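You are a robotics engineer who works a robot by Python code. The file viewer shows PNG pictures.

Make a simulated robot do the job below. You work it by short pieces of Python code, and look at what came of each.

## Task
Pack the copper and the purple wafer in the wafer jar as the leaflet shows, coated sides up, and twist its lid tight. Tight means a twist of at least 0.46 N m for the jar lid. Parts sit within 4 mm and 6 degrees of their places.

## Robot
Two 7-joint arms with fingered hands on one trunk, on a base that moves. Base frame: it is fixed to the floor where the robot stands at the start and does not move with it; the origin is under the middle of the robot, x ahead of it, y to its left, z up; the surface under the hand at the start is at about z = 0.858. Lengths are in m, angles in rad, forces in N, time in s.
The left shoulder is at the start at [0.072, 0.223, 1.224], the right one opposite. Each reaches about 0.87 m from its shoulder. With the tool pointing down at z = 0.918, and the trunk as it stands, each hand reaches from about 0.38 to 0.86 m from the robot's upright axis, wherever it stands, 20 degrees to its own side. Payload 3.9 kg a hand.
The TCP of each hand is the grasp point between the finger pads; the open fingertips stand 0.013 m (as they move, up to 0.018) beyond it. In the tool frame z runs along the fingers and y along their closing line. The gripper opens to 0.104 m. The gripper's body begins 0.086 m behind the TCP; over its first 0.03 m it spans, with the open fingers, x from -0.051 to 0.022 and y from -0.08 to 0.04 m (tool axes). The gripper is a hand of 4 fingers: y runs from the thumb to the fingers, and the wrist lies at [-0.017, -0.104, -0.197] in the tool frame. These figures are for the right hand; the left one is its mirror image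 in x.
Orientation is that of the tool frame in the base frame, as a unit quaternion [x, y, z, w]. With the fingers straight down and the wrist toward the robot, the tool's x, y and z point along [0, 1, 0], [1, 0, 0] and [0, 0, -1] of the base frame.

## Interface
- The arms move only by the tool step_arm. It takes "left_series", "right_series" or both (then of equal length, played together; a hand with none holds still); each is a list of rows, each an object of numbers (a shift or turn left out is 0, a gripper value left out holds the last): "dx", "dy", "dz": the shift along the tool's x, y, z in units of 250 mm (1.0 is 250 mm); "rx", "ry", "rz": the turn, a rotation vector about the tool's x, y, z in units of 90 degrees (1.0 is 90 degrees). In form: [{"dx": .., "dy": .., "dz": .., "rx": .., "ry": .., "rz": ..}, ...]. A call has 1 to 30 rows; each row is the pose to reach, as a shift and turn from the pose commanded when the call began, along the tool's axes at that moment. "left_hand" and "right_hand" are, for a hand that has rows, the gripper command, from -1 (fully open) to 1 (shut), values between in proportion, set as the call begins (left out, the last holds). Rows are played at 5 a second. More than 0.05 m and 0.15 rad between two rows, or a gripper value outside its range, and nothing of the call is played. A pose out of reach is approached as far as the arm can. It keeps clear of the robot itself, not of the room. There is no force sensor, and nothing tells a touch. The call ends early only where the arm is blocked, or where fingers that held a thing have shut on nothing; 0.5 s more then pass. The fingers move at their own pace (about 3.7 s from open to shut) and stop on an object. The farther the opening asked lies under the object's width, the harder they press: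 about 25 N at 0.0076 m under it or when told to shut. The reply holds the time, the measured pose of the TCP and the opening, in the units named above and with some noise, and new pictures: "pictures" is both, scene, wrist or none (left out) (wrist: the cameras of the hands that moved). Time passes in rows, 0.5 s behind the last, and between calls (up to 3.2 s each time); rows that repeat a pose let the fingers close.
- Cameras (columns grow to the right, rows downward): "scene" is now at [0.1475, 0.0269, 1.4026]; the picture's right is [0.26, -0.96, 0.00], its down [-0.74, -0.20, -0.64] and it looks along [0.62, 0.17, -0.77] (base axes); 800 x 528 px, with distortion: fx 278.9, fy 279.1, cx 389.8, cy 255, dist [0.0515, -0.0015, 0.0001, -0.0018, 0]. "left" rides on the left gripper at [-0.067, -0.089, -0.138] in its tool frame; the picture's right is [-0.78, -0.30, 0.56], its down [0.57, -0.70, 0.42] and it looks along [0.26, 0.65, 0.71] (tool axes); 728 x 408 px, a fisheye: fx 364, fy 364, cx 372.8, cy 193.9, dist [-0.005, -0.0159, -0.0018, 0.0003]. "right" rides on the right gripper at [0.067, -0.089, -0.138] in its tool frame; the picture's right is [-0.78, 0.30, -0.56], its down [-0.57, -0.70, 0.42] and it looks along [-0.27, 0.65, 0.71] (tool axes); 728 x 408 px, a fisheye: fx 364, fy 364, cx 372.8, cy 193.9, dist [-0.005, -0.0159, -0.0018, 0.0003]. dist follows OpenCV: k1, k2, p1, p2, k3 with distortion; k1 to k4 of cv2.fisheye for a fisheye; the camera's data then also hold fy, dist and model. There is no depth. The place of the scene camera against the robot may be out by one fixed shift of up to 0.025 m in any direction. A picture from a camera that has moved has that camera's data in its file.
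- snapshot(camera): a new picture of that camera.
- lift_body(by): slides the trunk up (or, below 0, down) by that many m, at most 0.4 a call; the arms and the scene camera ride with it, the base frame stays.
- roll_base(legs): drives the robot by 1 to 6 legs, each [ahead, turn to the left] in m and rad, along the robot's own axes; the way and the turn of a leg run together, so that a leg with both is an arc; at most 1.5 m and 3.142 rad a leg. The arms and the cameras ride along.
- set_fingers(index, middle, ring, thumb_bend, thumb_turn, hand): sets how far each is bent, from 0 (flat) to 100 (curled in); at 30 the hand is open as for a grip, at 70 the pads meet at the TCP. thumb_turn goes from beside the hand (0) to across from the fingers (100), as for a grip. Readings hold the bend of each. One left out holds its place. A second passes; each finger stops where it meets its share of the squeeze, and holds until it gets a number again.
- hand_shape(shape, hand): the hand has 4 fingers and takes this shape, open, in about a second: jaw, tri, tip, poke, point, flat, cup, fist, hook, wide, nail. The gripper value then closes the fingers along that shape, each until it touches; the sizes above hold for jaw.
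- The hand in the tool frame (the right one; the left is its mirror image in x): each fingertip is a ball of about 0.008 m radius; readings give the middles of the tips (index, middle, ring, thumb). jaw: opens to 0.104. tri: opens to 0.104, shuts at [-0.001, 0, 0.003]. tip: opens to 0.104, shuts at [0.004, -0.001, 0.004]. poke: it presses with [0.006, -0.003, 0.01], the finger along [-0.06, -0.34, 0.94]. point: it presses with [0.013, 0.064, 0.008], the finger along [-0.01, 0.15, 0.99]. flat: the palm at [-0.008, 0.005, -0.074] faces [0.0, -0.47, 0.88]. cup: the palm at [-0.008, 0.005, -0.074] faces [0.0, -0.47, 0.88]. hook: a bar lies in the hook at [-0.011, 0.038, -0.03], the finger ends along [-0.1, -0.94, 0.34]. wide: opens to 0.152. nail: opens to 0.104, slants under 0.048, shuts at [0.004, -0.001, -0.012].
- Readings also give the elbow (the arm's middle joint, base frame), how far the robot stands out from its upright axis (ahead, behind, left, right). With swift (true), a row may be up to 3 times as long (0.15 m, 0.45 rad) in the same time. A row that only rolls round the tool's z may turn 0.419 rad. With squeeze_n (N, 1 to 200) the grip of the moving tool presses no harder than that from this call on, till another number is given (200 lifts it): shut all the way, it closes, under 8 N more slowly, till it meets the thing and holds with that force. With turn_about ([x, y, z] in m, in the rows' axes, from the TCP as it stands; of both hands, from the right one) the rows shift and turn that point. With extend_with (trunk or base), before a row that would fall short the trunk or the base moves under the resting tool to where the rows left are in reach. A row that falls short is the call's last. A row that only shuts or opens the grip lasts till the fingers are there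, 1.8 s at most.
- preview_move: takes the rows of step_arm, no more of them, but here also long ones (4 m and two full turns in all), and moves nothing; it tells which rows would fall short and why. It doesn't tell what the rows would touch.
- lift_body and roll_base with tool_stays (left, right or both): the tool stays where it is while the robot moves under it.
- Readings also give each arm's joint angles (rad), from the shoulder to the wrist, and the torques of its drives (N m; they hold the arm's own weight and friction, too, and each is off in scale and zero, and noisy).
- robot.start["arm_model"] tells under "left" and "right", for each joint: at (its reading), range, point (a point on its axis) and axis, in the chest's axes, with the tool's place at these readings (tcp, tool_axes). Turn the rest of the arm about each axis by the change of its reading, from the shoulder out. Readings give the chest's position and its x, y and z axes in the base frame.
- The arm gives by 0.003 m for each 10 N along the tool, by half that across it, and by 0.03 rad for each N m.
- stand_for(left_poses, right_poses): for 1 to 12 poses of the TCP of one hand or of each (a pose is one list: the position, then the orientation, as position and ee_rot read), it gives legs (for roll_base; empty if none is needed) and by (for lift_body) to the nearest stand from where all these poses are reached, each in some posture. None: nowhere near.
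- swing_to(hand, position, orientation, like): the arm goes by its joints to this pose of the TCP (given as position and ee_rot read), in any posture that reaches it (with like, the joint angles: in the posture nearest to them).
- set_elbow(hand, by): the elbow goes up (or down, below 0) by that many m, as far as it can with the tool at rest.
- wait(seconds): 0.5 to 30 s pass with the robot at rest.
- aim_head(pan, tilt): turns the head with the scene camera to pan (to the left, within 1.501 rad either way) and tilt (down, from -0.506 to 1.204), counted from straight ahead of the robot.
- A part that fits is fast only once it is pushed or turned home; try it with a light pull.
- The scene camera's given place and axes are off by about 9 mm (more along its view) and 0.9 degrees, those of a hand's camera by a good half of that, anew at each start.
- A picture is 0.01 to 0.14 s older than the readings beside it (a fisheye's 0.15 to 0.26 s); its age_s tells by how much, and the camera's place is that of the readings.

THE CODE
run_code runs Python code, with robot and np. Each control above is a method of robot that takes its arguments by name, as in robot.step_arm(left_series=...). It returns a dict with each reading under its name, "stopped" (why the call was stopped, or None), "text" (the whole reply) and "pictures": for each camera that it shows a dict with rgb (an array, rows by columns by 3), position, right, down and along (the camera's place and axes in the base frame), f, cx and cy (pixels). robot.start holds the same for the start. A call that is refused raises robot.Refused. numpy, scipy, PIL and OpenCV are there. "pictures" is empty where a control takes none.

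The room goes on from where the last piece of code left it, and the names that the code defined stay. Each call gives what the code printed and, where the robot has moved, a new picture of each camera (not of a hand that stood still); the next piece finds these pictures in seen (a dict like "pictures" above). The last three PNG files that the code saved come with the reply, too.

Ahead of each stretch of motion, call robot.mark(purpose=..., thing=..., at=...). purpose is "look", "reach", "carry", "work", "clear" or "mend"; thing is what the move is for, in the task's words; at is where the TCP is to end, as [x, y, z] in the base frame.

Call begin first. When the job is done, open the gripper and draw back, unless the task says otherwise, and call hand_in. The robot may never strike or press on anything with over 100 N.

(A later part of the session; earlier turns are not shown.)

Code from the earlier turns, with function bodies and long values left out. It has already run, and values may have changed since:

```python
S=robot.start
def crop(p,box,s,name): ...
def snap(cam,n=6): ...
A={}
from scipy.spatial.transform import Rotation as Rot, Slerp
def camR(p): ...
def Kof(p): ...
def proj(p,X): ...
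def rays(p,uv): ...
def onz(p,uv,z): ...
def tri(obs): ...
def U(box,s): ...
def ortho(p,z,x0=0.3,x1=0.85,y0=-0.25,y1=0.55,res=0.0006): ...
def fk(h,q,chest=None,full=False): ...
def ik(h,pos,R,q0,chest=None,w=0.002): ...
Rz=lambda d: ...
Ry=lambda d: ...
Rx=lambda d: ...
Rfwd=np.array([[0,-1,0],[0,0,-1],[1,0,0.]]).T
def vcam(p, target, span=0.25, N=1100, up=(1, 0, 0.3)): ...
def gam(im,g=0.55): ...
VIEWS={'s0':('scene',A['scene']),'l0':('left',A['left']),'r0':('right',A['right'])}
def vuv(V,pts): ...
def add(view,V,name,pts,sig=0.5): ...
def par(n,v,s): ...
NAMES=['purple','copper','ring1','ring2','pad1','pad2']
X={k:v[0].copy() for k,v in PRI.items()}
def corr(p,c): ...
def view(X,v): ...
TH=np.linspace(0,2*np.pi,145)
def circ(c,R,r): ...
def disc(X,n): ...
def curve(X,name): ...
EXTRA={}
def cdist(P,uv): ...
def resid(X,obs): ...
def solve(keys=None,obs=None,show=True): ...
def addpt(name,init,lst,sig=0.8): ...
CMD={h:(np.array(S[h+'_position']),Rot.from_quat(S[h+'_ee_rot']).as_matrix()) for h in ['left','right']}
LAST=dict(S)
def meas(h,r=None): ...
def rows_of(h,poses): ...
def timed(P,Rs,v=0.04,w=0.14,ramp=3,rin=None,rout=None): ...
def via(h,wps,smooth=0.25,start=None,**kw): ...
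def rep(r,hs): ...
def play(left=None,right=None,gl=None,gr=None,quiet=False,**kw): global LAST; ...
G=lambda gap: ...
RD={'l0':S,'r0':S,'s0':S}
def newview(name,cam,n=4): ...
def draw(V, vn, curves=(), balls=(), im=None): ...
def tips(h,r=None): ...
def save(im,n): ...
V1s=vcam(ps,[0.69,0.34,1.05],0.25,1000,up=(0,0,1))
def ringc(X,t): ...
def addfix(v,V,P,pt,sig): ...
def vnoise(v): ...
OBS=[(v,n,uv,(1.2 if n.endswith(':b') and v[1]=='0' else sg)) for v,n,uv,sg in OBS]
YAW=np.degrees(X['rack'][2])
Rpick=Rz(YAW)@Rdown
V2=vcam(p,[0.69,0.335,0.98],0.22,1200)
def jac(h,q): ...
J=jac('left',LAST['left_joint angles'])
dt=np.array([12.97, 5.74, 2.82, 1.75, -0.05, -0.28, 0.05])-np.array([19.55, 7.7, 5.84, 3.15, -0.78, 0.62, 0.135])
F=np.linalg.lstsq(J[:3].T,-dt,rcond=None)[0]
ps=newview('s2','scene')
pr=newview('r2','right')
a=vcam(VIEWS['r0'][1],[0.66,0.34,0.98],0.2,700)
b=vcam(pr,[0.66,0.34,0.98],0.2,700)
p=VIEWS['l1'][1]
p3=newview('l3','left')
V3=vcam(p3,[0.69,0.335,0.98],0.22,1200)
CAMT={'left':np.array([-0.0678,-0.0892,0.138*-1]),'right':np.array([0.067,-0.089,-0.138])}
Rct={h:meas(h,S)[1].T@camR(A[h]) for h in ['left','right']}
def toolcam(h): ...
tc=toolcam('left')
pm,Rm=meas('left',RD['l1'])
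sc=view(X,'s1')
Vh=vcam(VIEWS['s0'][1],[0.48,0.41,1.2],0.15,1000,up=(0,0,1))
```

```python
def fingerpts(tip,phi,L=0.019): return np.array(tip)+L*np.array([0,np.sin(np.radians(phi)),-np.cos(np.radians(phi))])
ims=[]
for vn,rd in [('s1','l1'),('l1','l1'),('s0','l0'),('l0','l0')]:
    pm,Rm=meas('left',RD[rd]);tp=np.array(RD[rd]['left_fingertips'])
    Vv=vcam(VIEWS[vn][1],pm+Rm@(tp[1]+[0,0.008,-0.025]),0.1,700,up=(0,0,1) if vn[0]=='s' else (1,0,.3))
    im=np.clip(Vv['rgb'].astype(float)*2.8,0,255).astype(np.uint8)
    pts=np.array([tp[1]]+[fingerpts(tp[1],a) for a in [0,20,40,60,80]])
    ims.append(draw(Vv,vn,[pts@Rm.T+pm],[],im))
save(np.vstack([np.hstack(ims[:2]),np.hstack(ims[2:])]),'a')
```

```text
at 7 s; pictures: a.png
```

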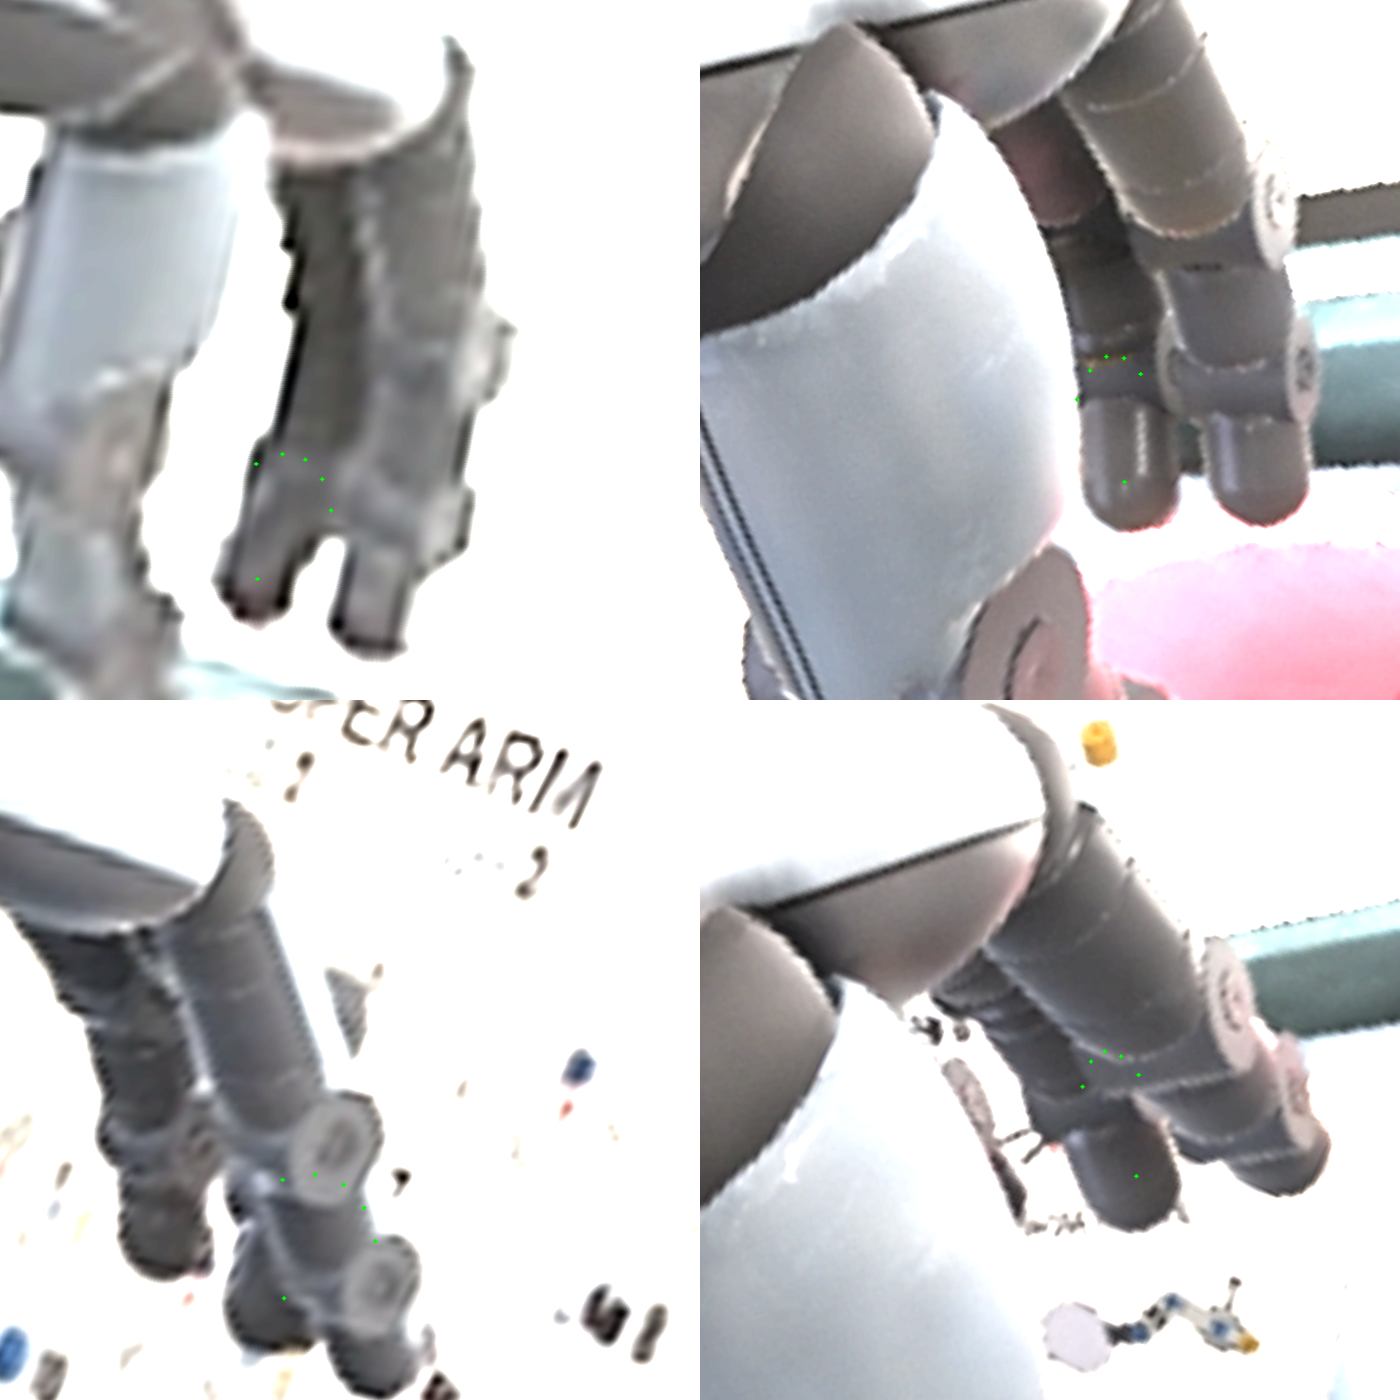

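```python
JY=np.degrees(X['jar'][2]);JF=Rz(JY);JC=np.r_[X['jar'][:2],X['zt'][0]+X['jg'][0]]
def Rplace(th): return JF@Ry(th)@Rfwd
HAND=np.array([[-.009,.012,.004,.009],[.011,.012,.004,.009],[.011,.03,-.003,.009],[0,.033,-.03,.022],[0,-.012,.003,.009],[0,-.028,-.03,.016],[0,-.035,-.06,.02],[.033,.01,-.03,.016],[.013,.015,-.08,.04],[.013,-.03,-.11,.04],[.017,-.07,-.15,.048],[.017,-.104,-.197,.055],[.017,-.16,-.27,.055],[-.072,-.095,-.145,.028]])
def clear(p,R,held=True):
    Q=HAND.copy()
    if held: Q=np.vstack([Q,np.c_[.075*np.cos(TH[::6]),0*TH[::6],.07+.075*np.sin(TH[::6]),0*TH[::6]+.005]])
    W=Q[:,:3]@R.T+p;r=Q[:,3];o={}
    L=(W-np.r_[X['rack'][:2],0])@Rz(YAW)
    box=lambda L,lo,hi:np.linalg.norm(np.maximum(np.maximum(lo-L,L-np.array(hi)),0),axis=1)
    o['rack']=(box(L,[-.025,-.088,.85],[.245,.088,.94])-r).min()
    o['discs']=(np.hypot(np.maximum(np.maximum(-.003-L[:,0],L[:,0]-.228),0),np.maximum(np.hypot(L[:,1],L[:,2]-.946)-.075,0))-r).min()
    L2=(W-[0.66,0.209,0.858])@Rz(YAW)@Ry(20)
    o['leaf']=(box(L2,[0,-.42,0],[.05,0,.30])-r).min();o['leaf2']=(box(L2,[-.02,.28,0],[.05,.72,.31])-r).min()
    pr,Rr=CMD['right'];WR=(HAND[:,:3]*[-1,1,1])@Rr.T+pr
    o['right']=(np.linalg.norm(W[:,None]-WR[None],axis=2)-r[:,None]-HAND[:,3][None]).min()
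    o['jar']=(np.hypot(np.maximum(np.linalg.norm(W[:,:2]-JC[:2],axis=1)-.088,0),np.maximum(W[:,2]-.891,0))-r).min()
    return o
def minclear(path,held=True,skip=0):
    cs=[clear(p,R,held) for p,R in path[skip:]];return {k:(round(min(c[k] for c in cs),3),int(np.argmin([c[k] for c in cs]))+skip) for k in cs[0]}
def bez(C,s):
    C=[np.array(c,float) for c in C]
    while len(C)>1: C=[a*(1-s)+b*s for a,b in zip(C[:-1],C[1:])]
    return C[0]
def flipvec(Ra,Rb):
    rv=Rot.from_matrix(Ra.T@Rb).as_rotvec()
    if rv[2]<0: rv=rv*(1-2*np.pi/np.linalg.norm(rv))
    return rv
def carry_path(pend,Rend,lift=0.15,**kw):
    p0,R0=CMD['left'];p1=p0+[0,0,lift];rv=flipvec(R0,Rend)
    P=[p0+(p1-p0)*s for s in np.linspace(0,1,30)[:-1]];Rs=[R0]*len(P)
    for s in np.linspace(0,1,200):
        P.append(bez([p1,p1+[0,0,.04],[p1[0]*.5+.22,.27,1.2],[pend[0]-.005,pend[1],1.08],pend],s))
        u=np.clip((s-.02)/.96,0,1);u=0.5*u+0.5*u*u*(3-2*u)
        Rs.append(R0@Rot.from_rotvec(rv*u).as_matrix())
    return P,Rs
def rows_of(h,poses):
    p0,R0=CMD[h];o=[];wp=np.zeros(3)
    for p,R in poses:
        d=R0.T@(p-p0)/0.25;w=Rot.from_matrix(R0.T@R).as_rotvec();n=np.linalg.norm(w)
        if n>1:
            w2=w*(1-2*np.pi/n)
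            if np.linalg.norm(w2-wp)<np.linalg.norm(w-wp): w=w2
        wp=w
        o.append(dict(zip(['dx','dy','dz','rx','ry','rz'],map(float,np.r_[d,w/(np.pi/2)]))))
    return o
HOV=JC+JF@[-0.071,0,0.072]
P,Rs=carry_path(HOV,Rplace(10))
pa=timed(P[:30],Rs[:30],v=0.022,rin=4,rout=1.5);pb=timed(P[29:],Rs[29:],v=0.04,w=0.14,ramp=2)
print(len(pa),len(pb),minclear(pb,skip=2));print([round(clear(*x)['discs'],3) for x in pb])
print(robot.preview_move(left_series=rows_of('left',pa[-1:]+pb))['text'])
```

```text
9 24 {'rack': (np.float64(0.051), 21), 'discs': (np.float64(0.013), 2), 'leaf': (np.float64(0.044), 23), 'leaf2': (np.float64(0.079), 2), 'right': (np.float64(0.038), 15), 'jar': (np.float64(0.002), 23)}
[np.float64(0.001), np.float64(0.009), np.float64(0.013), np.float64(0.016), np.float64(0.019), np.float64(0.02), np.float64(0.021), np.float64(0.022), np.float64(0.022), np.float64(0.023), np.float64(0.023), np.float64(0.023), np.float64(0.023), np.float64(0.023), np.float64(0.024), np.float64(0.026), np.float64(0.028), np.float64(0.031), np.float64(0.036), np.float64(0.042), np.float64(0.05), np.float64(0.059), np.float64(0.069), np.float64(0.073)]
every row is in reach
left fingertips at the last pose, as now bent (base frame): [[0.476, 0.148, 0.924], [0.474, 0.129, 0.924], [0.412, 0.118, 0.951], [0.478, 0.139, 0.944]]
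at 7 s; pictures: scene
```

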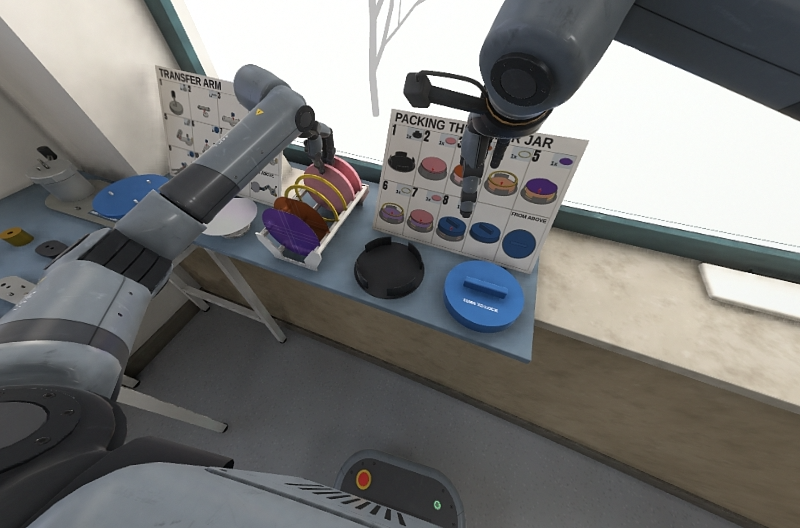

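```python
def carry_path(pend,Rend,lift=0.16,**kw):
    p0,R0=CMD['left'];p1=p0+[0,0,lift];rv=flipvec(R0,Rend)
    P=[p0+(p1-p0)*s for s in np.linspace(0,1,30)[:-1]];Rs=[R0]*len(P)
    for s in np.linspace(0,1,200):
        P.append(bez([p1,p1+[-.02,0,.035],[p1[0]*.5+.22,.29,1.19],[pend[0]-.005,pend[1]+.025,1.07],pend],s))
        u=np.clip((s-.02)/.96,0,1);u=0.5*u+0.5*u*u*(3-2*u)
        Rs.append(R0@Rot.from_rotvec(rv*u).as_matrix())
    return P,Rs
HOV=JC+JF@[-0.071,0,0.076]
P,Rs=carry_path(HOV,Rplace(10))
pa=timed(P[:30],Rs[:30],v=0.022,rin=4,rout=1.5);pb=timed(P[29:],Rs[29:],v=0.04,w=0.135,ramp=2.5)
print(len(pa),len(pb),minclear(pb,skip=2))
robot.mark(purpose='carry',thing='pink pad',at=list(map(float,JC+JF@[-0.071,0,0.034])))
r=play(left=pa)
```

```text
10 26 {'rack': (np.float64(0.044), 22), 'discs': (np.float64(0.013), 16), 'leaf': (np.float64(0.046), 25), 'leaf2': (np.float64(0.081), 2), 'right': (np.float64(0.054), 16), 'jar': (np.float64(0.005), 25)}
t 9.8 stopped None chest [0.0001, 0.0009, 1.2236] base [-0.003, -0.0033, -0.0]
left [0.6996 0.3385 1.1735] err mm [ 0.   0.2 -0.4] rot err deg [-0.14  0.06 -0.13] gap 0.0036 [68.0, 68.0, 100.0, 68.0, 100.0]
  tips [[-0.0081, 0.0098, 0.0043], [0.0109, 0.0093, 0.0041], [0.0299, -0.0051, -0.0639], [0.0005, -0.0115, 0.0027]]
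  q [1.03, 0.96, -0.368, 1.415, 1.042, -1.529, 0.264] tq [21.46, 6.83, 5.08, 2.65, -0.71, 0.65, 0.12] elbow [0.3036, 0.4083, 1.1916]
at 10 s; pictures: scene, left
```

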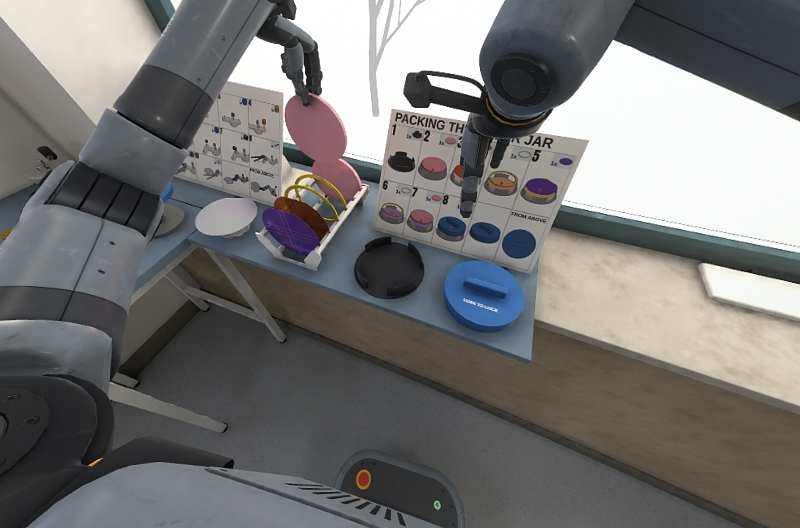

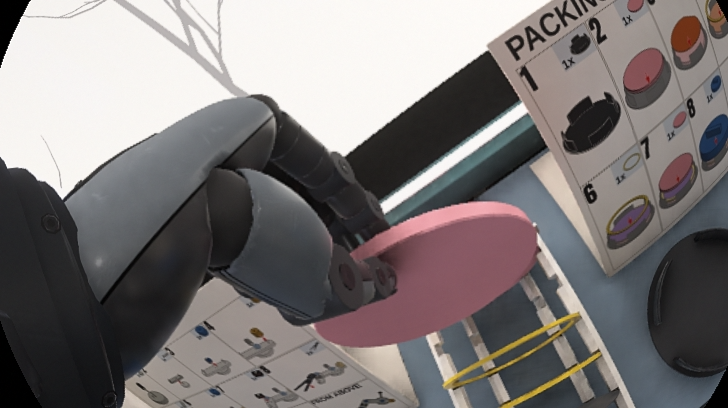

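```python
newview('l4','left');newview('s4','scene')
r=play(left=pb)
```

```text
t 15.7 stopped None chest [-0.0013, 0.0, 1.2232] base [-0.003, -0.0033, -0.0]
left [0.4726 0.1411 0.9385] err mm [-0.5  0.1  1. ] rot err deg [-0.06  0.35 -0.11] gap 0.0044 [69.0, 68.0, 100.0, 68.0, 100.0]
  tips [[-0.0081, 0.0098, 0.0043], [0.0109, 0.0093, 0.0041], [0.0309, -0.0037, -0.0651], [0.0005, -0.0115, 0.0027]]
  q [-0.182, 0.51, -0.7, 2.4, -0.197, -1.332, -2.447] tq [5.58, 1.09, 1.5, 6.17, -0.89, 0.45, -0.01] elbow [0.0386, 0.3455, 0.9619]
at 16 s; pictures: scene, left
```

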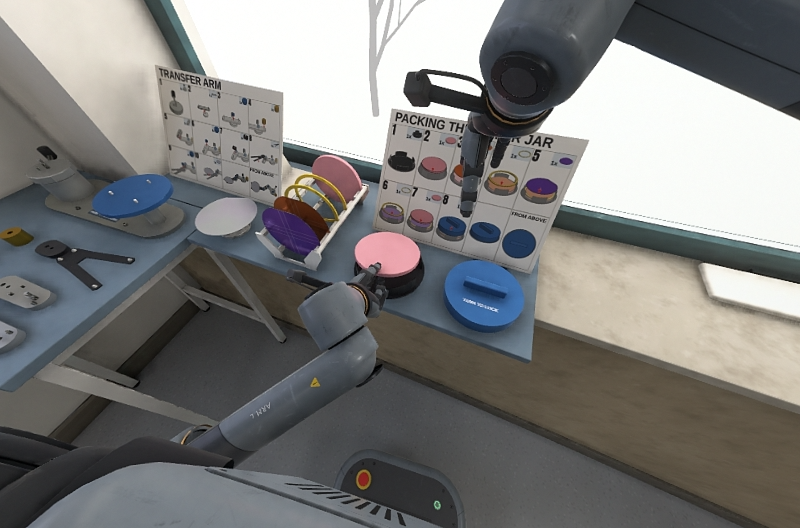

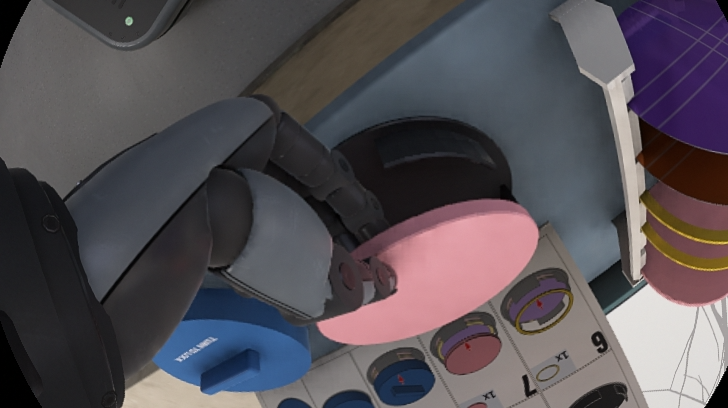

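```python
def three(k,tgt=None,span=0.25,N=1100):
    o={}
    for c in ['left','right','scene']:
        p=newview(c[0]+k,c);o[c[0]]=vcam(p,JC+[-.01,0,0.035] if tgt is None else tgt,span,N,up=(1,0,.3) if c!='left' else (0,0,1))
    return o
W5=three('5')
pm,Rm=meas('left');cc=pm+Rm@[0,-0.005,0.070];ct=circ(cc,Rm[:,[0,2,1]],0.0733)
for c,n in zip('lrs','abc'): save(draw(W5[c],c+'5',[ct[::2],curve(X,'jar:b0')[::2],curve(X,'jar:it')[::2]]+['jar:ot:%d'%k for k in range(8)],tips('left')[[0,1,3]],gam(W5[c]['rgb'],.6)),n)
```

```text
at 16 s; pictures: a.png, b.png, c.png
```

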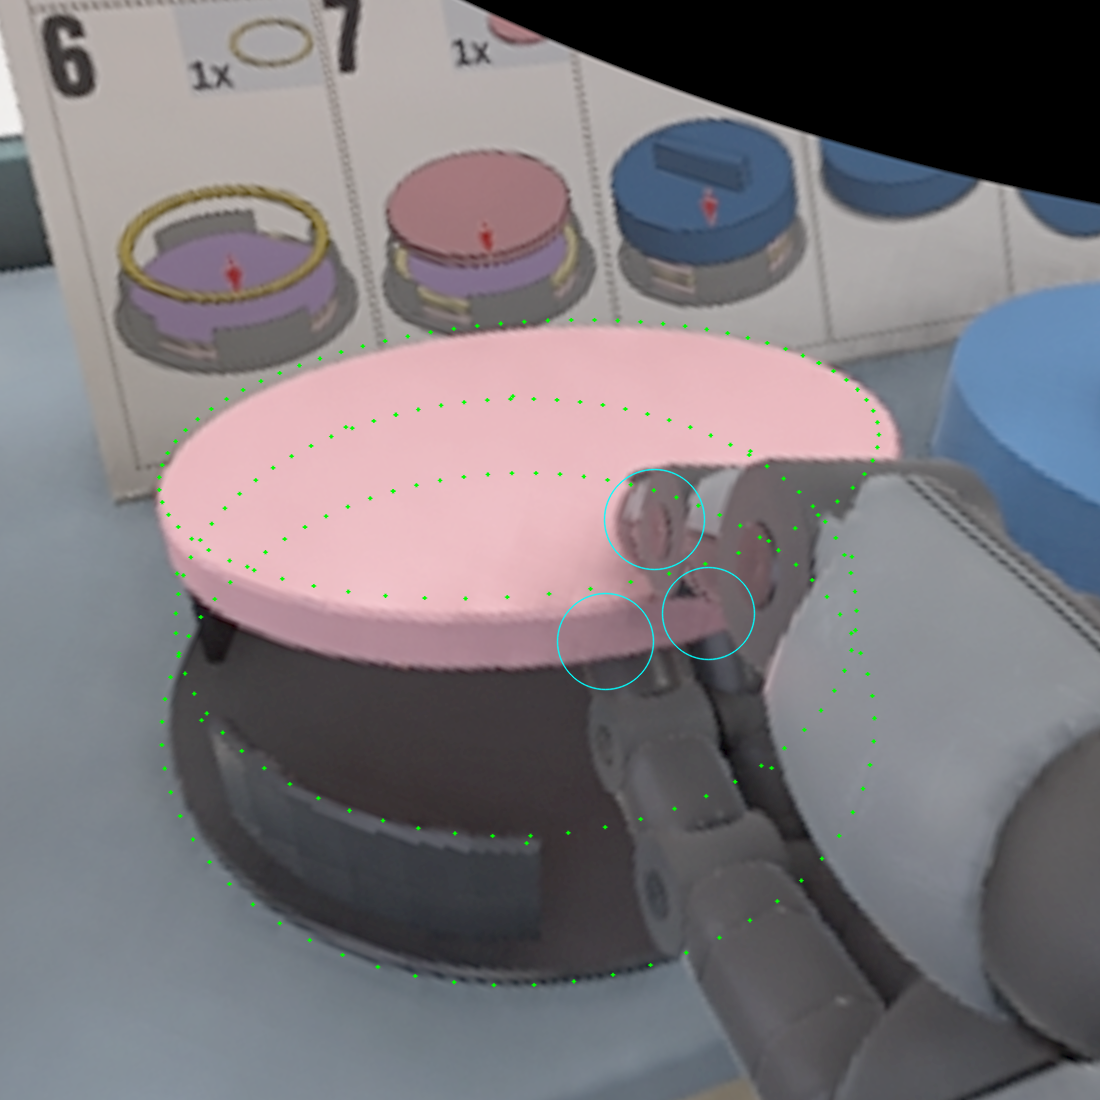

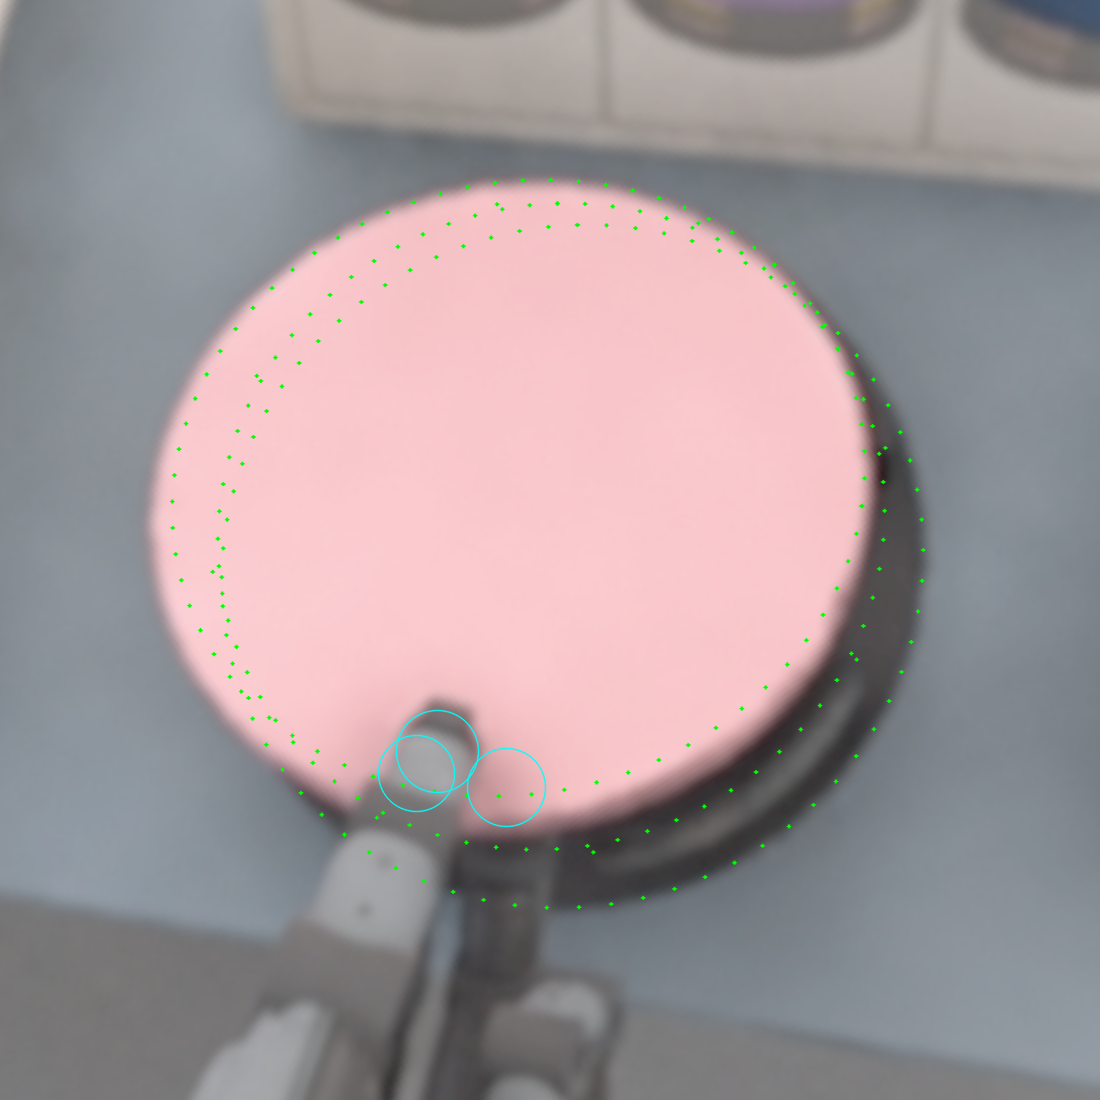

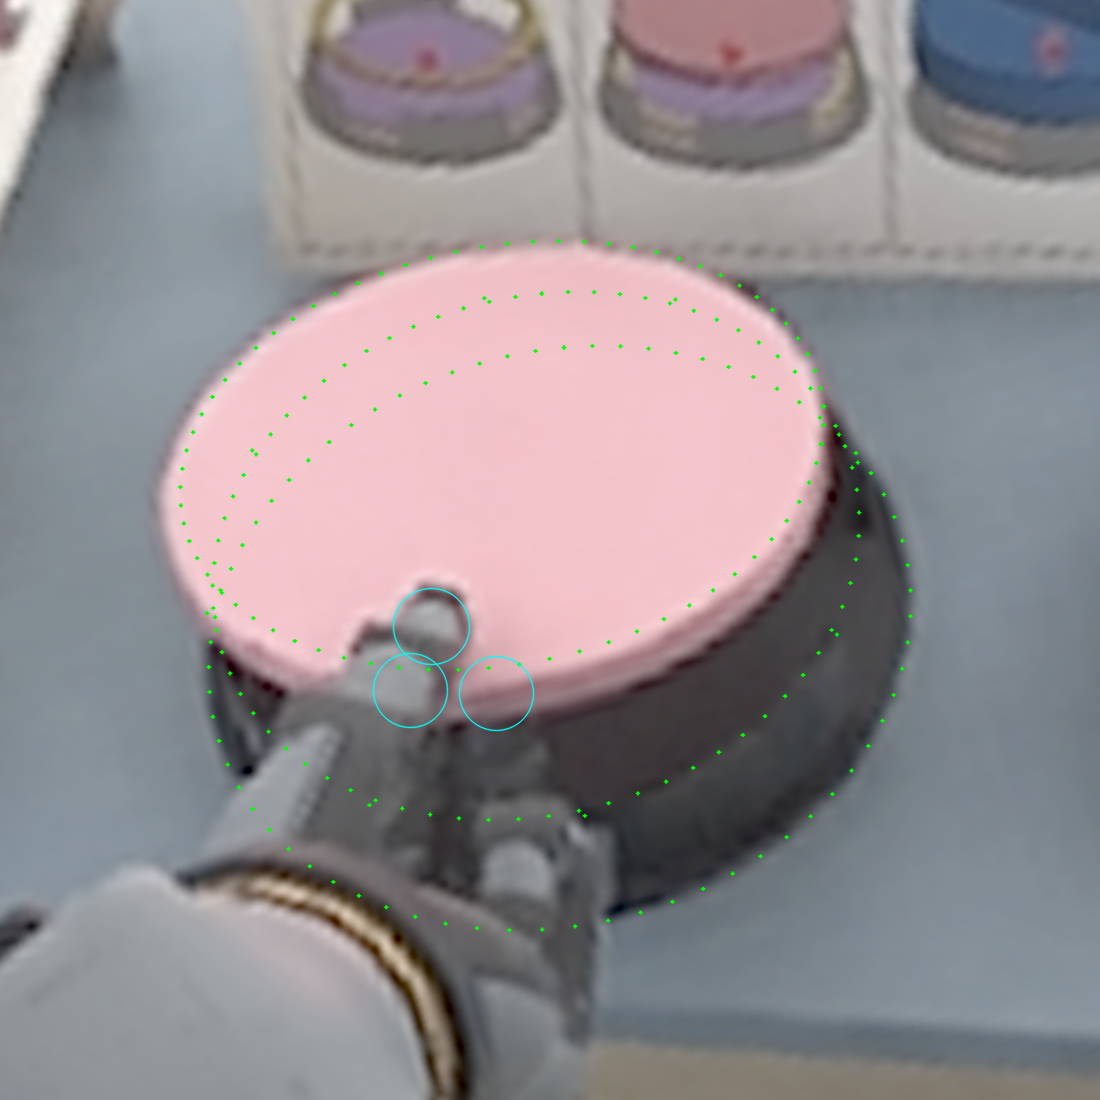

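```python
def hpose(X,k):
    d=X['h'+k];R=JF@Ry(np.degrees(d[3]))@Rx(np.degrees(d[4]));return d[:3],R
KIND={}
def dims(X,kind): return {'pad':(X['Rp'][0],X['tp'][0]),'wafer':(X['Rw'][0],0.0007),'ring':(X['rg'][0],X['rg'][2])}[kind]
def heldc(X,t):
    c,R=hpose(X,t[1]);r,th=dims(X,KIND[t[1]])
    if t[2][-1]=='i': r=X['rg'][1]
    if t[2]=='m': return circ(c,R,(X['rg'][0]+X['rg'][1])/2)
    return circ(c+R[:,2]*th*(.5 if t[2][0]=='t' else -.5),R,r)
EXTRA['h']=heldc
def vnoise(v,a=.004,b=.001): par('v_'+v,np.zeros(6),[a]*3+[b]*3);X.setdefault('v_'+v,np.zeros(6))
for v in ['l0','l1','l2','l5']: vnoise(v)
for v in ['r5','s5']: vnoise(v,.001,.0005)
KIND['5']='pad';par('h5',np.r_[cc,0.17,0],[.01,.01,.01,.1,.1])
V=W5['l']
add('l5',V,'h:5:t',[(159,490),(200,428),(290,377),(400,344),(520,327),(650,325),(780,345),(860,380),(898,430),(220,573),(320,606),(440,617),(560,612)])
add('l5',V,'h:5:b',[(260,632),(340,657),(440,669),(540,667)])
add('l5',V,'jar:b0',[(215,860),(290,925),(400,970),(520,984),(640,969)],.8)
add('l5',V,'jar:bf',[(185,650),(170,720),(300,917),(420,962)],.8)
add('l5',V,'jar:it',[(260,770),(320,798),(420,829),(500,839)],.8)
add('l5',V,'jar:it:3',[(540,838)]);add('l5',V,'jar:of:3',[(540,940)],.8);add('l5',V,'jar:ot:2',[(213,730)],.8);add('l5',V,'jar:of:1',[(205,660)],.8);add('l5',V,'jar:if:1',[(224,660)],.8)
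add('l5',V,'pt:leaf1',[(385,430)][:0] or [(385,430)],50);OBS.pop()
V=W5['r']
add('r5',V,'h:5:t',[(150,520),(180,395),(260,288),(380,212),(530,178),(660,200),(780,275),(850,370)],.7)
add('r5',V,'h:5:b',[(870,530),(830,655),(740,757),(620,820),(500,838),(300,783)],.7)
add('r5',V,'jar:b0',[(570,908),(700,879),(830,787),(905,660)],.7);add('r5',V,'jar:bf',[(925,540),(905,440)],.7)
V=W5['s']
add('s5',V,'h:5:t',[(159,500),(205,390),(300,310),(420,260),(560,243),(680,261),(775,315),(825,410),(700,625),(560,680)],.6)
add('s5',V,'h:5:b',[(760,598),(660,672),(540,713)],.6)
add('s5',V,'jar:b0',[(680,888),(800,808),(885,695)],.6);add('s5',V,'jar:bf',[(912,600),(895,505)],.6)
V=V2
add('l2',V,'rg:2:ob',[(260,681),(360,674),(480,683),(620,708),(760,742),(880,783),(960,826)])
add('l2',V,'rg:2:of',[(217,720),(400,829),(560,873),(700,897),(780,906),(900,908)])
add('l2',V,'rg:2:ib',[(400,711),(500,722),(620,745),(760,779),(880,821)],1)
add('l2',V,'rg:2:if',[(400,812),(560,858),(700,883),(780,891),(900,888)],1)
add('l2',V,'ring1',[(660,1086),(760,1112),(880,1137)],1)
solve()
c,R=hpose(X,'5');pm,Rm=meas('left');print('in tool',Rm.T@(c-pm),Rm.T@R)
for v in ['l0','l1','l2','l5']: print(X['v_'+v])
for n in NAMES: print(n,disc(X,n)[0],disc(X,n)[0]+0.075*disc(X,n)[1][:,1])
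```

```text
cam_left [-0.0089  0.0035 -0.0002 -0.0015  0.0026  0.    ] +- [0.0037 0.0035 0.0035 0.001  0.0009 0.0016]
cam_right [-0.0032 -0.0012 -0.002   0.001   0.0019  0.0032] +- [0.0031 0.0034 0.0033 0.0014 0.0017 0.0018]
cam_scene [-0.0057  0.0072  0.0136  0.0022 -0.004  -0.0187] +- [0.0042 0.0047 0.0033 0.0033 0.003  0.0026]
zt [0.8584] +- [0.0014]
jar [ 0.543   0.1312 -0.1251] +- [0.0013 0.0009 0.0038]
jg [0.0047 0.0872 0.0773 0.0801 0.0317 0.4695] +- [0.0007 0.0003 0.0004 0.0004 0.0007 0.0028]
rack [ 0.5236  0.3619 -0.125   0.0441] +- [0.0018 0.0008 0.0044 0.0005]
purple [-0.0002 -0.0003  0.0002  0.0125 -0.0025] +- [0.0015 0.0005 0.001  0.0047 0.005 ]
copper [-0.0002 -0.0002  0.0001 -0.0166 -0.0038] +- [0.0011 0.0004 0.0009 0.0068 0.0057]
ring1 [-0.0002  0.0001  0.0011 -0.0028 -0.0078] +- [0.0009 0.0004 0.0009 0.0058 0.0056]
ring2 [ 0.0002 -0.0001  0.0007 -0.0093  0.0015] +- [0.001  0.0004 0.0008 0.0038 0.0045]
pad1 [ 0.0017  0.0006 -0.0014  0.0104 -0.0066] +- [0.0013 0.0005 0.0009 0.0042 0.0048]
pad2 [-0.0013 -0.     -0.0008  0.0507  0.002 ] +- [0.0017 0.0005 0.001  0.0136 0.0074]
zc [0.944] +- [0.0014]
Rw [0.0748] +- [0.0003]
Rr [0.0709] +- [0.0004]
Rp [0.0748] +- [0.0003]
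tp [0.0093] +- [0.0001]
edge [ 0.4409 -0.1161] +- [0.0014 0.0067]
rg [0.0746 0.0592 0.004 ] +- [0.0005 0.0009 0.0002]
h5 [ 0.5368  0.1325  0.9281  0.1771 -0.0008] +- [0.0014 0.0009 0.0014 0.0046 0.0054]
rms 0.7668812709685617
  bad l5 jar:if:1 [ 0.9 -2.5]
in tool [ 0.0002 -0.0014  0.0656] [[-0.0021 -1.      0.0006]
 [-0.0033 -0.0006 -1.    ]
 [ 1.     -0.0021 -0.0033]]
[-0.0057 -0.0007 -0.0048 -0.0001 -0.0003  0.    ]
[ 0.0062 -0.0029  0.002  -0.0002  0.0012  0.0007]
[-0.0022  0.0022 -0.0017  0.0002 -0.0008 -0.    ]
[-0.0014  0.0031  0.0042 -0.0001  0.0003 -0.0007]
purple [0.5234 0.3616 0.9442] [0.5243 0.3615 1.0192]
copper [0.5671 0.3563 0.9441] [0.5659 0.3564 1.0191]
ring1 [0.6109 0.351  0.9451] [0.6107 0.3511 1.0201]
ring2 [0.6551 0.3454 0.9447] [0.6544 0.3454 1.0197]
pad1 [0.7003 0.3404 0.9426] [0.7011 0.3403 1.0176]
pad2 [0.741  0.3346 0.9432] [0.7448 0.3341 1.0181]
at 16 s; pictures: none, as the robot has not moved
```

```python
OBS=[o for o in OBS if not (o[0]=='l2' and o[1] in('rg:2:ib','rg:2:if')) and not (o[0]=='l5' and o[1]=='jar:if:1')]
X['rg'][1]=0.067
def toolfromview(vn,h='left'):
    v=view(X,vn);t=toolcam(h);R=camR(v)@camR(t).T;return v['position']-R@t['position'],R
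for vn in ['l0','l1','l2','l4','l5']:
    p,R=toolfromview(vn);pm,Rm=meas('left',RD[vn]);pf,Rf=fk('left',RD[vn]['left_joint angles'],RD[vn]['chest position'])
    raw=VIEWS[vn][1];Rr=camR(raw)@Rct['left'].T
    print(vn,pm,(p-pm)*1e3,np.degrees(Rot.from_matrix(R@Rm.T).as_rotvec()),'raw',(raw['position']-Rr@CAMT['left']-pm)*1e3,'fk',(pf-pm)*1e3)
p,R=toolfromview('l5');c,Rd=hpose(X,'5');cin=R.T@(c-p);Rin=R.T@Rd;print(cin)
ims=[]
for lv,sv in [('l2','s2'),('l4','s4')]:
    p,R=toolfromview(lv);ct=circ(p+R@(cin+Rin[:,2]*.0046),R@Rin,0.0748)
    Vv=vcam(VIEWS[sv][1],p+R@cin,0.2,700,up=(0,0,1));ims.append(draw(Vv,sv,[ct[::2]]))
    Vv=vcam(VIEWS[lv][1],p+R@cin,0.2,700);ims.append(draw(Vv,lv,[ct[::2]]))
save(np.vstack([np.hstack(ims[:2]),np.hstack(ims[2:])]),'a')
```

```text
l0 [0.4459 0.4111 1.1709] [-0.6708 -0.0495  0.3514] [-0.0497  0.157   0.3941] raw [-0.1104 -0.4312  0.5209] fk [-1.6128 -0.9067 -1.3994]
l1 [0.7025 0.341  1.0593] [ 0.1474 -0.7416 -0.2947] [ 0.2398 -0.3244 -0.3034] raw [-0.6588 -1.5795 -0.0707] fk [-1.678  -1.8063 -0.4399]
l2 [0.699  0.3386 1.0154] [ 2.1626 -0.2771 -1.2851] [ 0.019   0.0036 -0.0016] raw [ 2.1954  0.5195 -1.1707] fk [ 0.4987  0.1515 -1.5931]
l4 [0.6996 0.3385 1.1735] [-0.3367 -1.2331  1.7546] [ 0.0364 -0.0559 -0.0765] raw [-0.3367 -1.2331  1.7546] fk [-0.2866 -0.5527  0.2273]
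l5 [0.4726 0.1411 0.9385] [-0.9318 -0.9008  0.3527] [ 0.1304 -0.1487 -0.2485] raw [-0.9912 -1.0286 -0.6027] fk [-2.724  -0.6289 -1.6726]
[-0.0011 -0.0011  0.0665]
at 16 s; pictures: a.png
```

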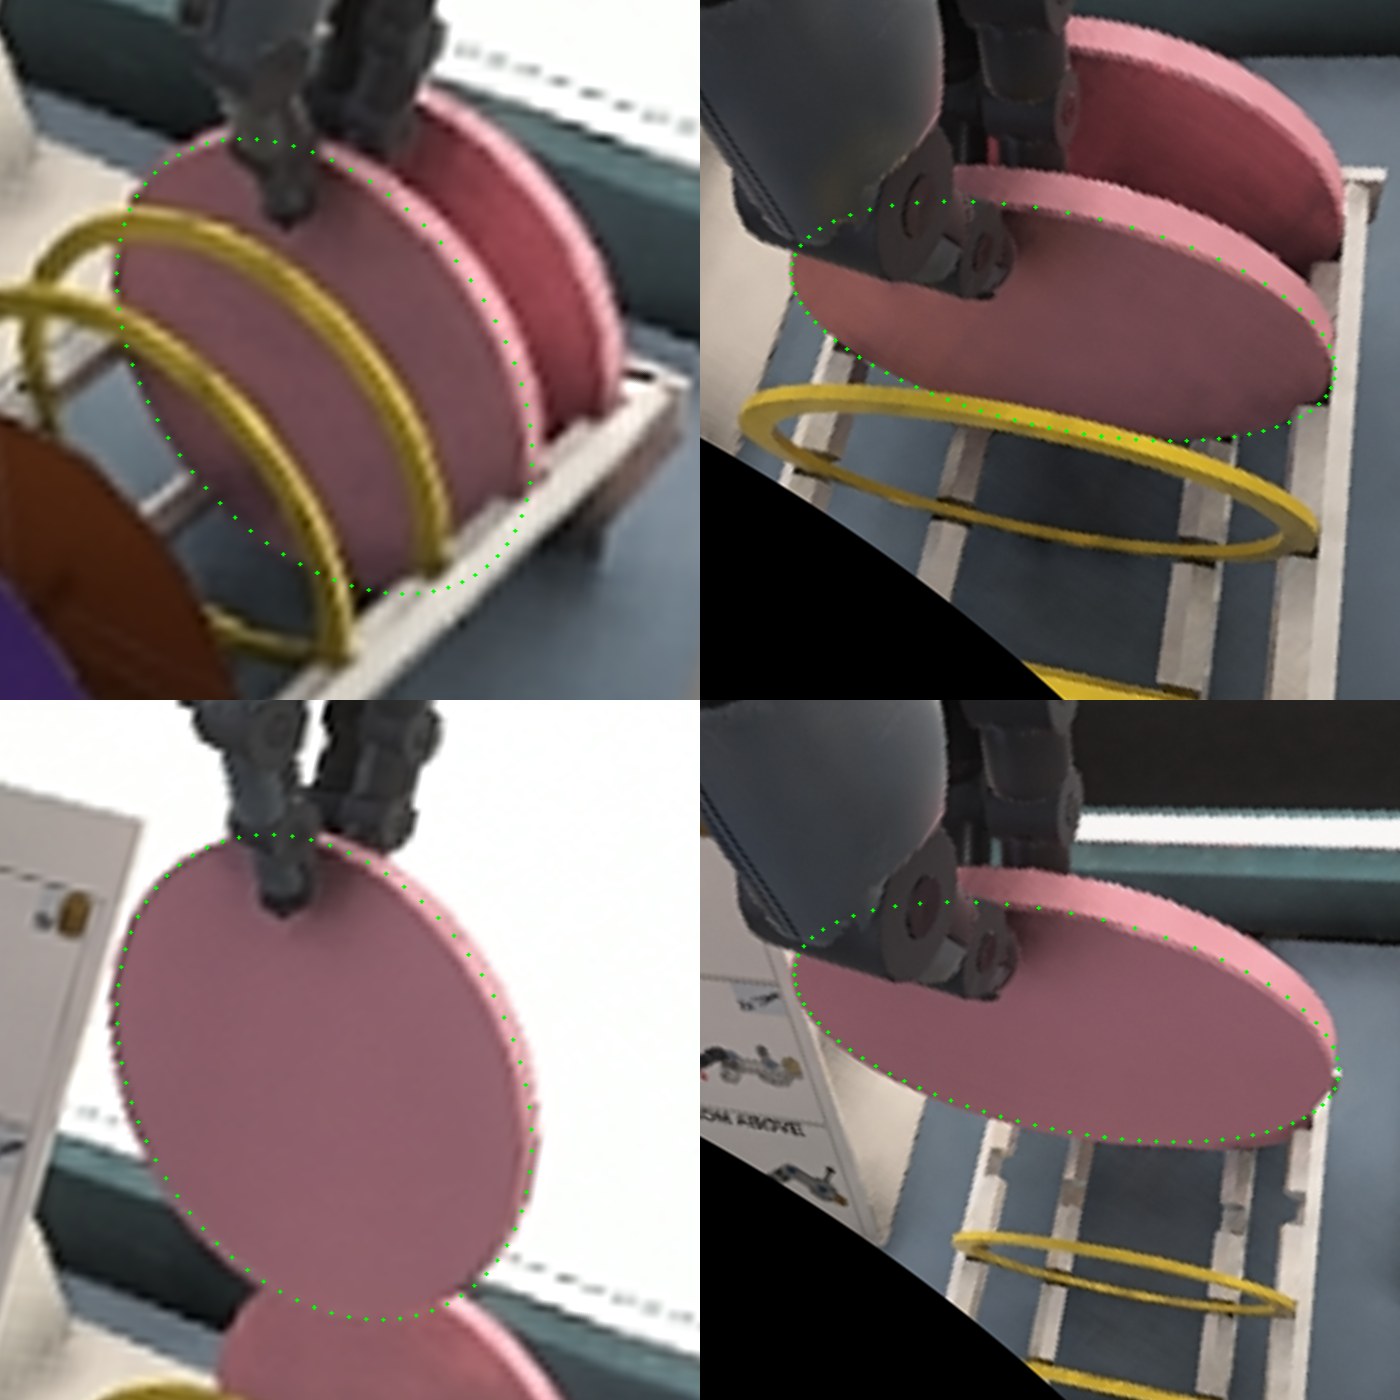

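```python
def setjar(k='jar'):
    global JY,JF,JC
    JY=np.degrees(X[k][2]);JF=Rz(JY);JC=np.r_[X[k][:2],X['zt'][0]+X['jg'][0]]
setjar();print(JY,JC)
def place_pose(k,th,zfar,x0=0.0015,y0=0):
    c,Rd=hpose(X,k);p,R=CMD['left'];cin=R.T@(c-p);Rin=R.T@Rd;r,t=dims(X,KIND[k])
    Rn=Rplace(th);Rd2=JF.T@Rn@Rin;n=Rd2[:,2]
    low=-r*np.hypot(n[0],n[1])-t/2*n[2]
    cn=JC+JF@[x0,y0,zfar-low];pn=cn-Rn@cin
    tp=np.array(LAST['left_fingertips'])[:2].mean(0)
    print('cin',cin,'disc normal',n,'tip centre in jar',JF.T@(pn+Rn@tp-JC))
    return pn,Rn
def release_path(start,th0,th1,ztip,back=0.03,tp=np.array([0.0014,0.0095,0.0042]),sink=0.0,zout=None):
    T0=JF.T@(start[0]+start[1]@tp-JC);out=[]
    n=int(np.ceil((th1-th0)/6))+1
    for s in np.linspace(0,1,n+1)[1:]:
        u=0.5*s+0.5*s*s*(3-2*s);th=th0+(th1-th0)*u
        T=T0+[-0.007*np.radians(th-th0),0,(ztip-T0[2])*u];R=Rplace(th);out.append((JC+JF@T-R@tp,R))
    for d in [.003,.006,.009,.012,.015,.019,.024,.03]:
        if d<=back: out.append((JC+JF@(T+[-d,0,-sink*min(1,d/.012)**2])-R@tp,R))
    return out
pl=place_pose('5',12,0.001)
down=via('left',[(pl[0]+JF@[-.004,0,.024],pl[1]),(pl[0]+JF@[-.001,0,.01],pl[1]),pl],v=0.007,w=0.05,ramp=2)
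rel=release_path(pl,12,52,0.0145)
print(len(down),len(rel));print(robot.preview_move(left_series=rows_of('left',down+rel))['text'])
for dz in [0,0.1,0.2]:
    ch=np.array(S['chest position'])+[0,0,dz];qq=np.array(LAST['left_joint angles'])
    for x in down+rel[:8]: qq,e=ik('left',x[0],x[1],qq,ch)
    print(dz,qq,e,fk('left',qq,ch,True)[2][3])
    print('  pick',ik('left',np.array([0.745,0.334,1.01]),Rpick,np.array([0.731,0.916,-0.421,1.487,0.932,-1.25,0.286]),ch))
```

```text
-7.169306427077116 [0.543  0.1312 0.863 ]
cin [ 0.0002 -0.002   0.0649] disc normal [0.2105 0.0014 0.9776] tip centre in jar [-0.0603 -0.0012  0.0227]
8 16
every row is in reach
left fingertips at the last pose, as now bent (base frame): [[0.449, 0.151, 0.878], [0.447, 0.132, 0.878], [0.413, 0.117, 0.941], [0.464, 0.141, 0.892]]
0 [ 0.323   0.4855 -0.5999  2.1131  0.6376 -1.9971 -2.3375] 1.328121462612505e-05 [0.1897 0.3359 0.9819]
  pick (array([ 0.8819,  0.8168, -0.4906,  1.2369,  0.915 , -1.1814,  0.2089]), np.float64(1.3232722190504283e-05))
0.1 [ 0.1606  0.3265 -0.6018  1.8872  0.3594 -1.797  -2.5423] 2.11980953882033e-06 [0.1425 0.2972 1.0511]
  pick (array([ 0.7897,  0.7347, -0.5444,  1.1271,  0.8613, -0.9911,  0.1797]), np.float64(1.795106037178681e-05))
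0.2 [ 0.1493  0.3121 -0.6809  1.6119  0.3251 -1.5122 -2.564 ] 2.114220108136288e-06 [0.1377 0.2917 1.1485]
  pick (array([ 0.7853,  0.6003, -0.6105,  0.8529,  0.8661, -0.7674,  0.0797]), np.float64(4.559634106635486e-05))
at 16 s; pictures: scene
```

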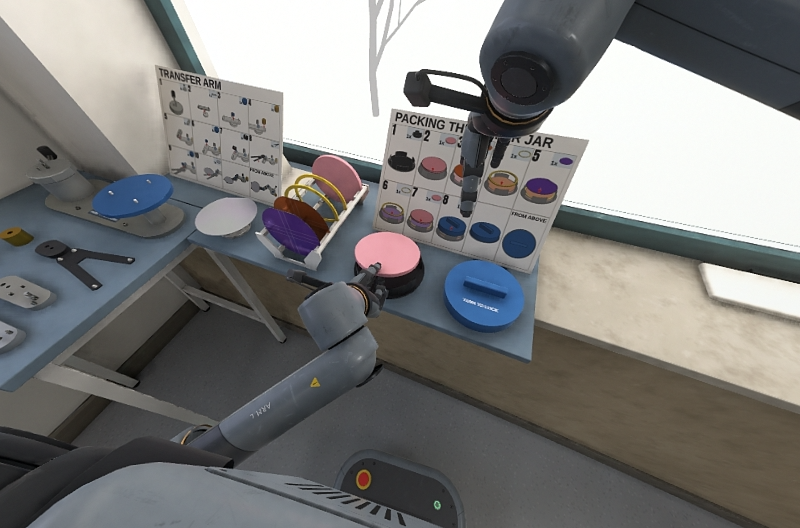

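```python
CIN5=(CMD['left'][1].T@(hpose(X,'5')[0]-CMD['left'][0]))
r=robot.lift_body(by=0.12,tool_stays='both');LAST=r;print(r['text'][:200]);rep(r,['left','right'])
print(robot.preview_move(left_series=[{'dx':0}])['text']);print(np.array(r['left_fingertips'])@CMD['left'][1].T+CMD['left'][0])
W6=three('6')
for c,n in zip('lrs','abc'): save(draw(W6[c],c+'6',[curve(X,'h:5:t')[::2],curve(X,'jar:b0')[::2],curve(X,'jar:it')[::2]]+['jar:ot:%d'%k for k in range(8)],tips('left')[[0,1,3]],gam(W6[c]['rgb'],.6)),n)
```

```text
clock: 17.9
left_position: [0.4716, 0.1408, 0.9363]
left_ee_rot: [-0.508, 0.577, -0.481, 0.422]
left_finger_gap: 0.0044
left_shape: tri
left_bend: [69.0, 68.0, 100.0, 68.0, 100.0]
left_fingertips: [[-
t 17.9 stopped None chest [0.0006, 0.0001, 1.3414] base [-0.003, -0.0033, -0.0]
left [0.4716 0.1408 0.9363] err mm [-1.5 -0.2 -1.2] rot err deg [-0.04  0.46  0.01] gap 0.0044 [69.0, 68.0, 100.0, 68.0, 100.0]
  tips [[-0.0081, 0.0098, 0.0043], [0.0109, 0.0093, 0.0041], [0.0309, -0.0037, -0.0651], [0.0005, -0.0115, 0.0027]]
  q [-0.267, 0.49, -0.735, 2.08, -0.328, -0.972, -2.342] tq [4.6, 1.02, 1.15, 6.7, -0.94, 0.4, -0.04] elbow [0.0072, 0.3408, 1.0831]
right [ 0.5062 -0.0044  1.164 ] err mm [ 1.2 -0.4 -1. ] rot err deg [0.   0.16 0.  ] gap 0.1038 [30.0, 30.0, 30.0, 30.0, 98.0]
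  tips [[0.0125, 0.0599, 0.0035], [-0.0113, 0.06, 0.0042], [-0.0349, 0.0601, 0.0008], [0.0001, -0.0598, 0.0015]]
  q [1.379, 0.881, -1.112, 1.953, -2.15, 1.513, -1.806] tq [16.8, 4.01, 9.39, -0.37, 0.15, -0.12, 0.05] elbow [0.3443, -0.3593, 1.3632]
every row is in reach
left fingertips at the last pose, as now bent (base frame): [[0.475, 0.149, 0.928], [0.473, 0.13, 0.928], [0.406, 0.119, 0.953], [0.477, 0.14, 0.948]]
[[0.4767 0.1487 0.9271]
 [0.4741 0.1298 0.9276]
 [0.4062 0.1185 0.9524]
 [0.4777 0.1399 0.9484]]
at 18 s; pictures: scene, a.png, b.png, c.png
```

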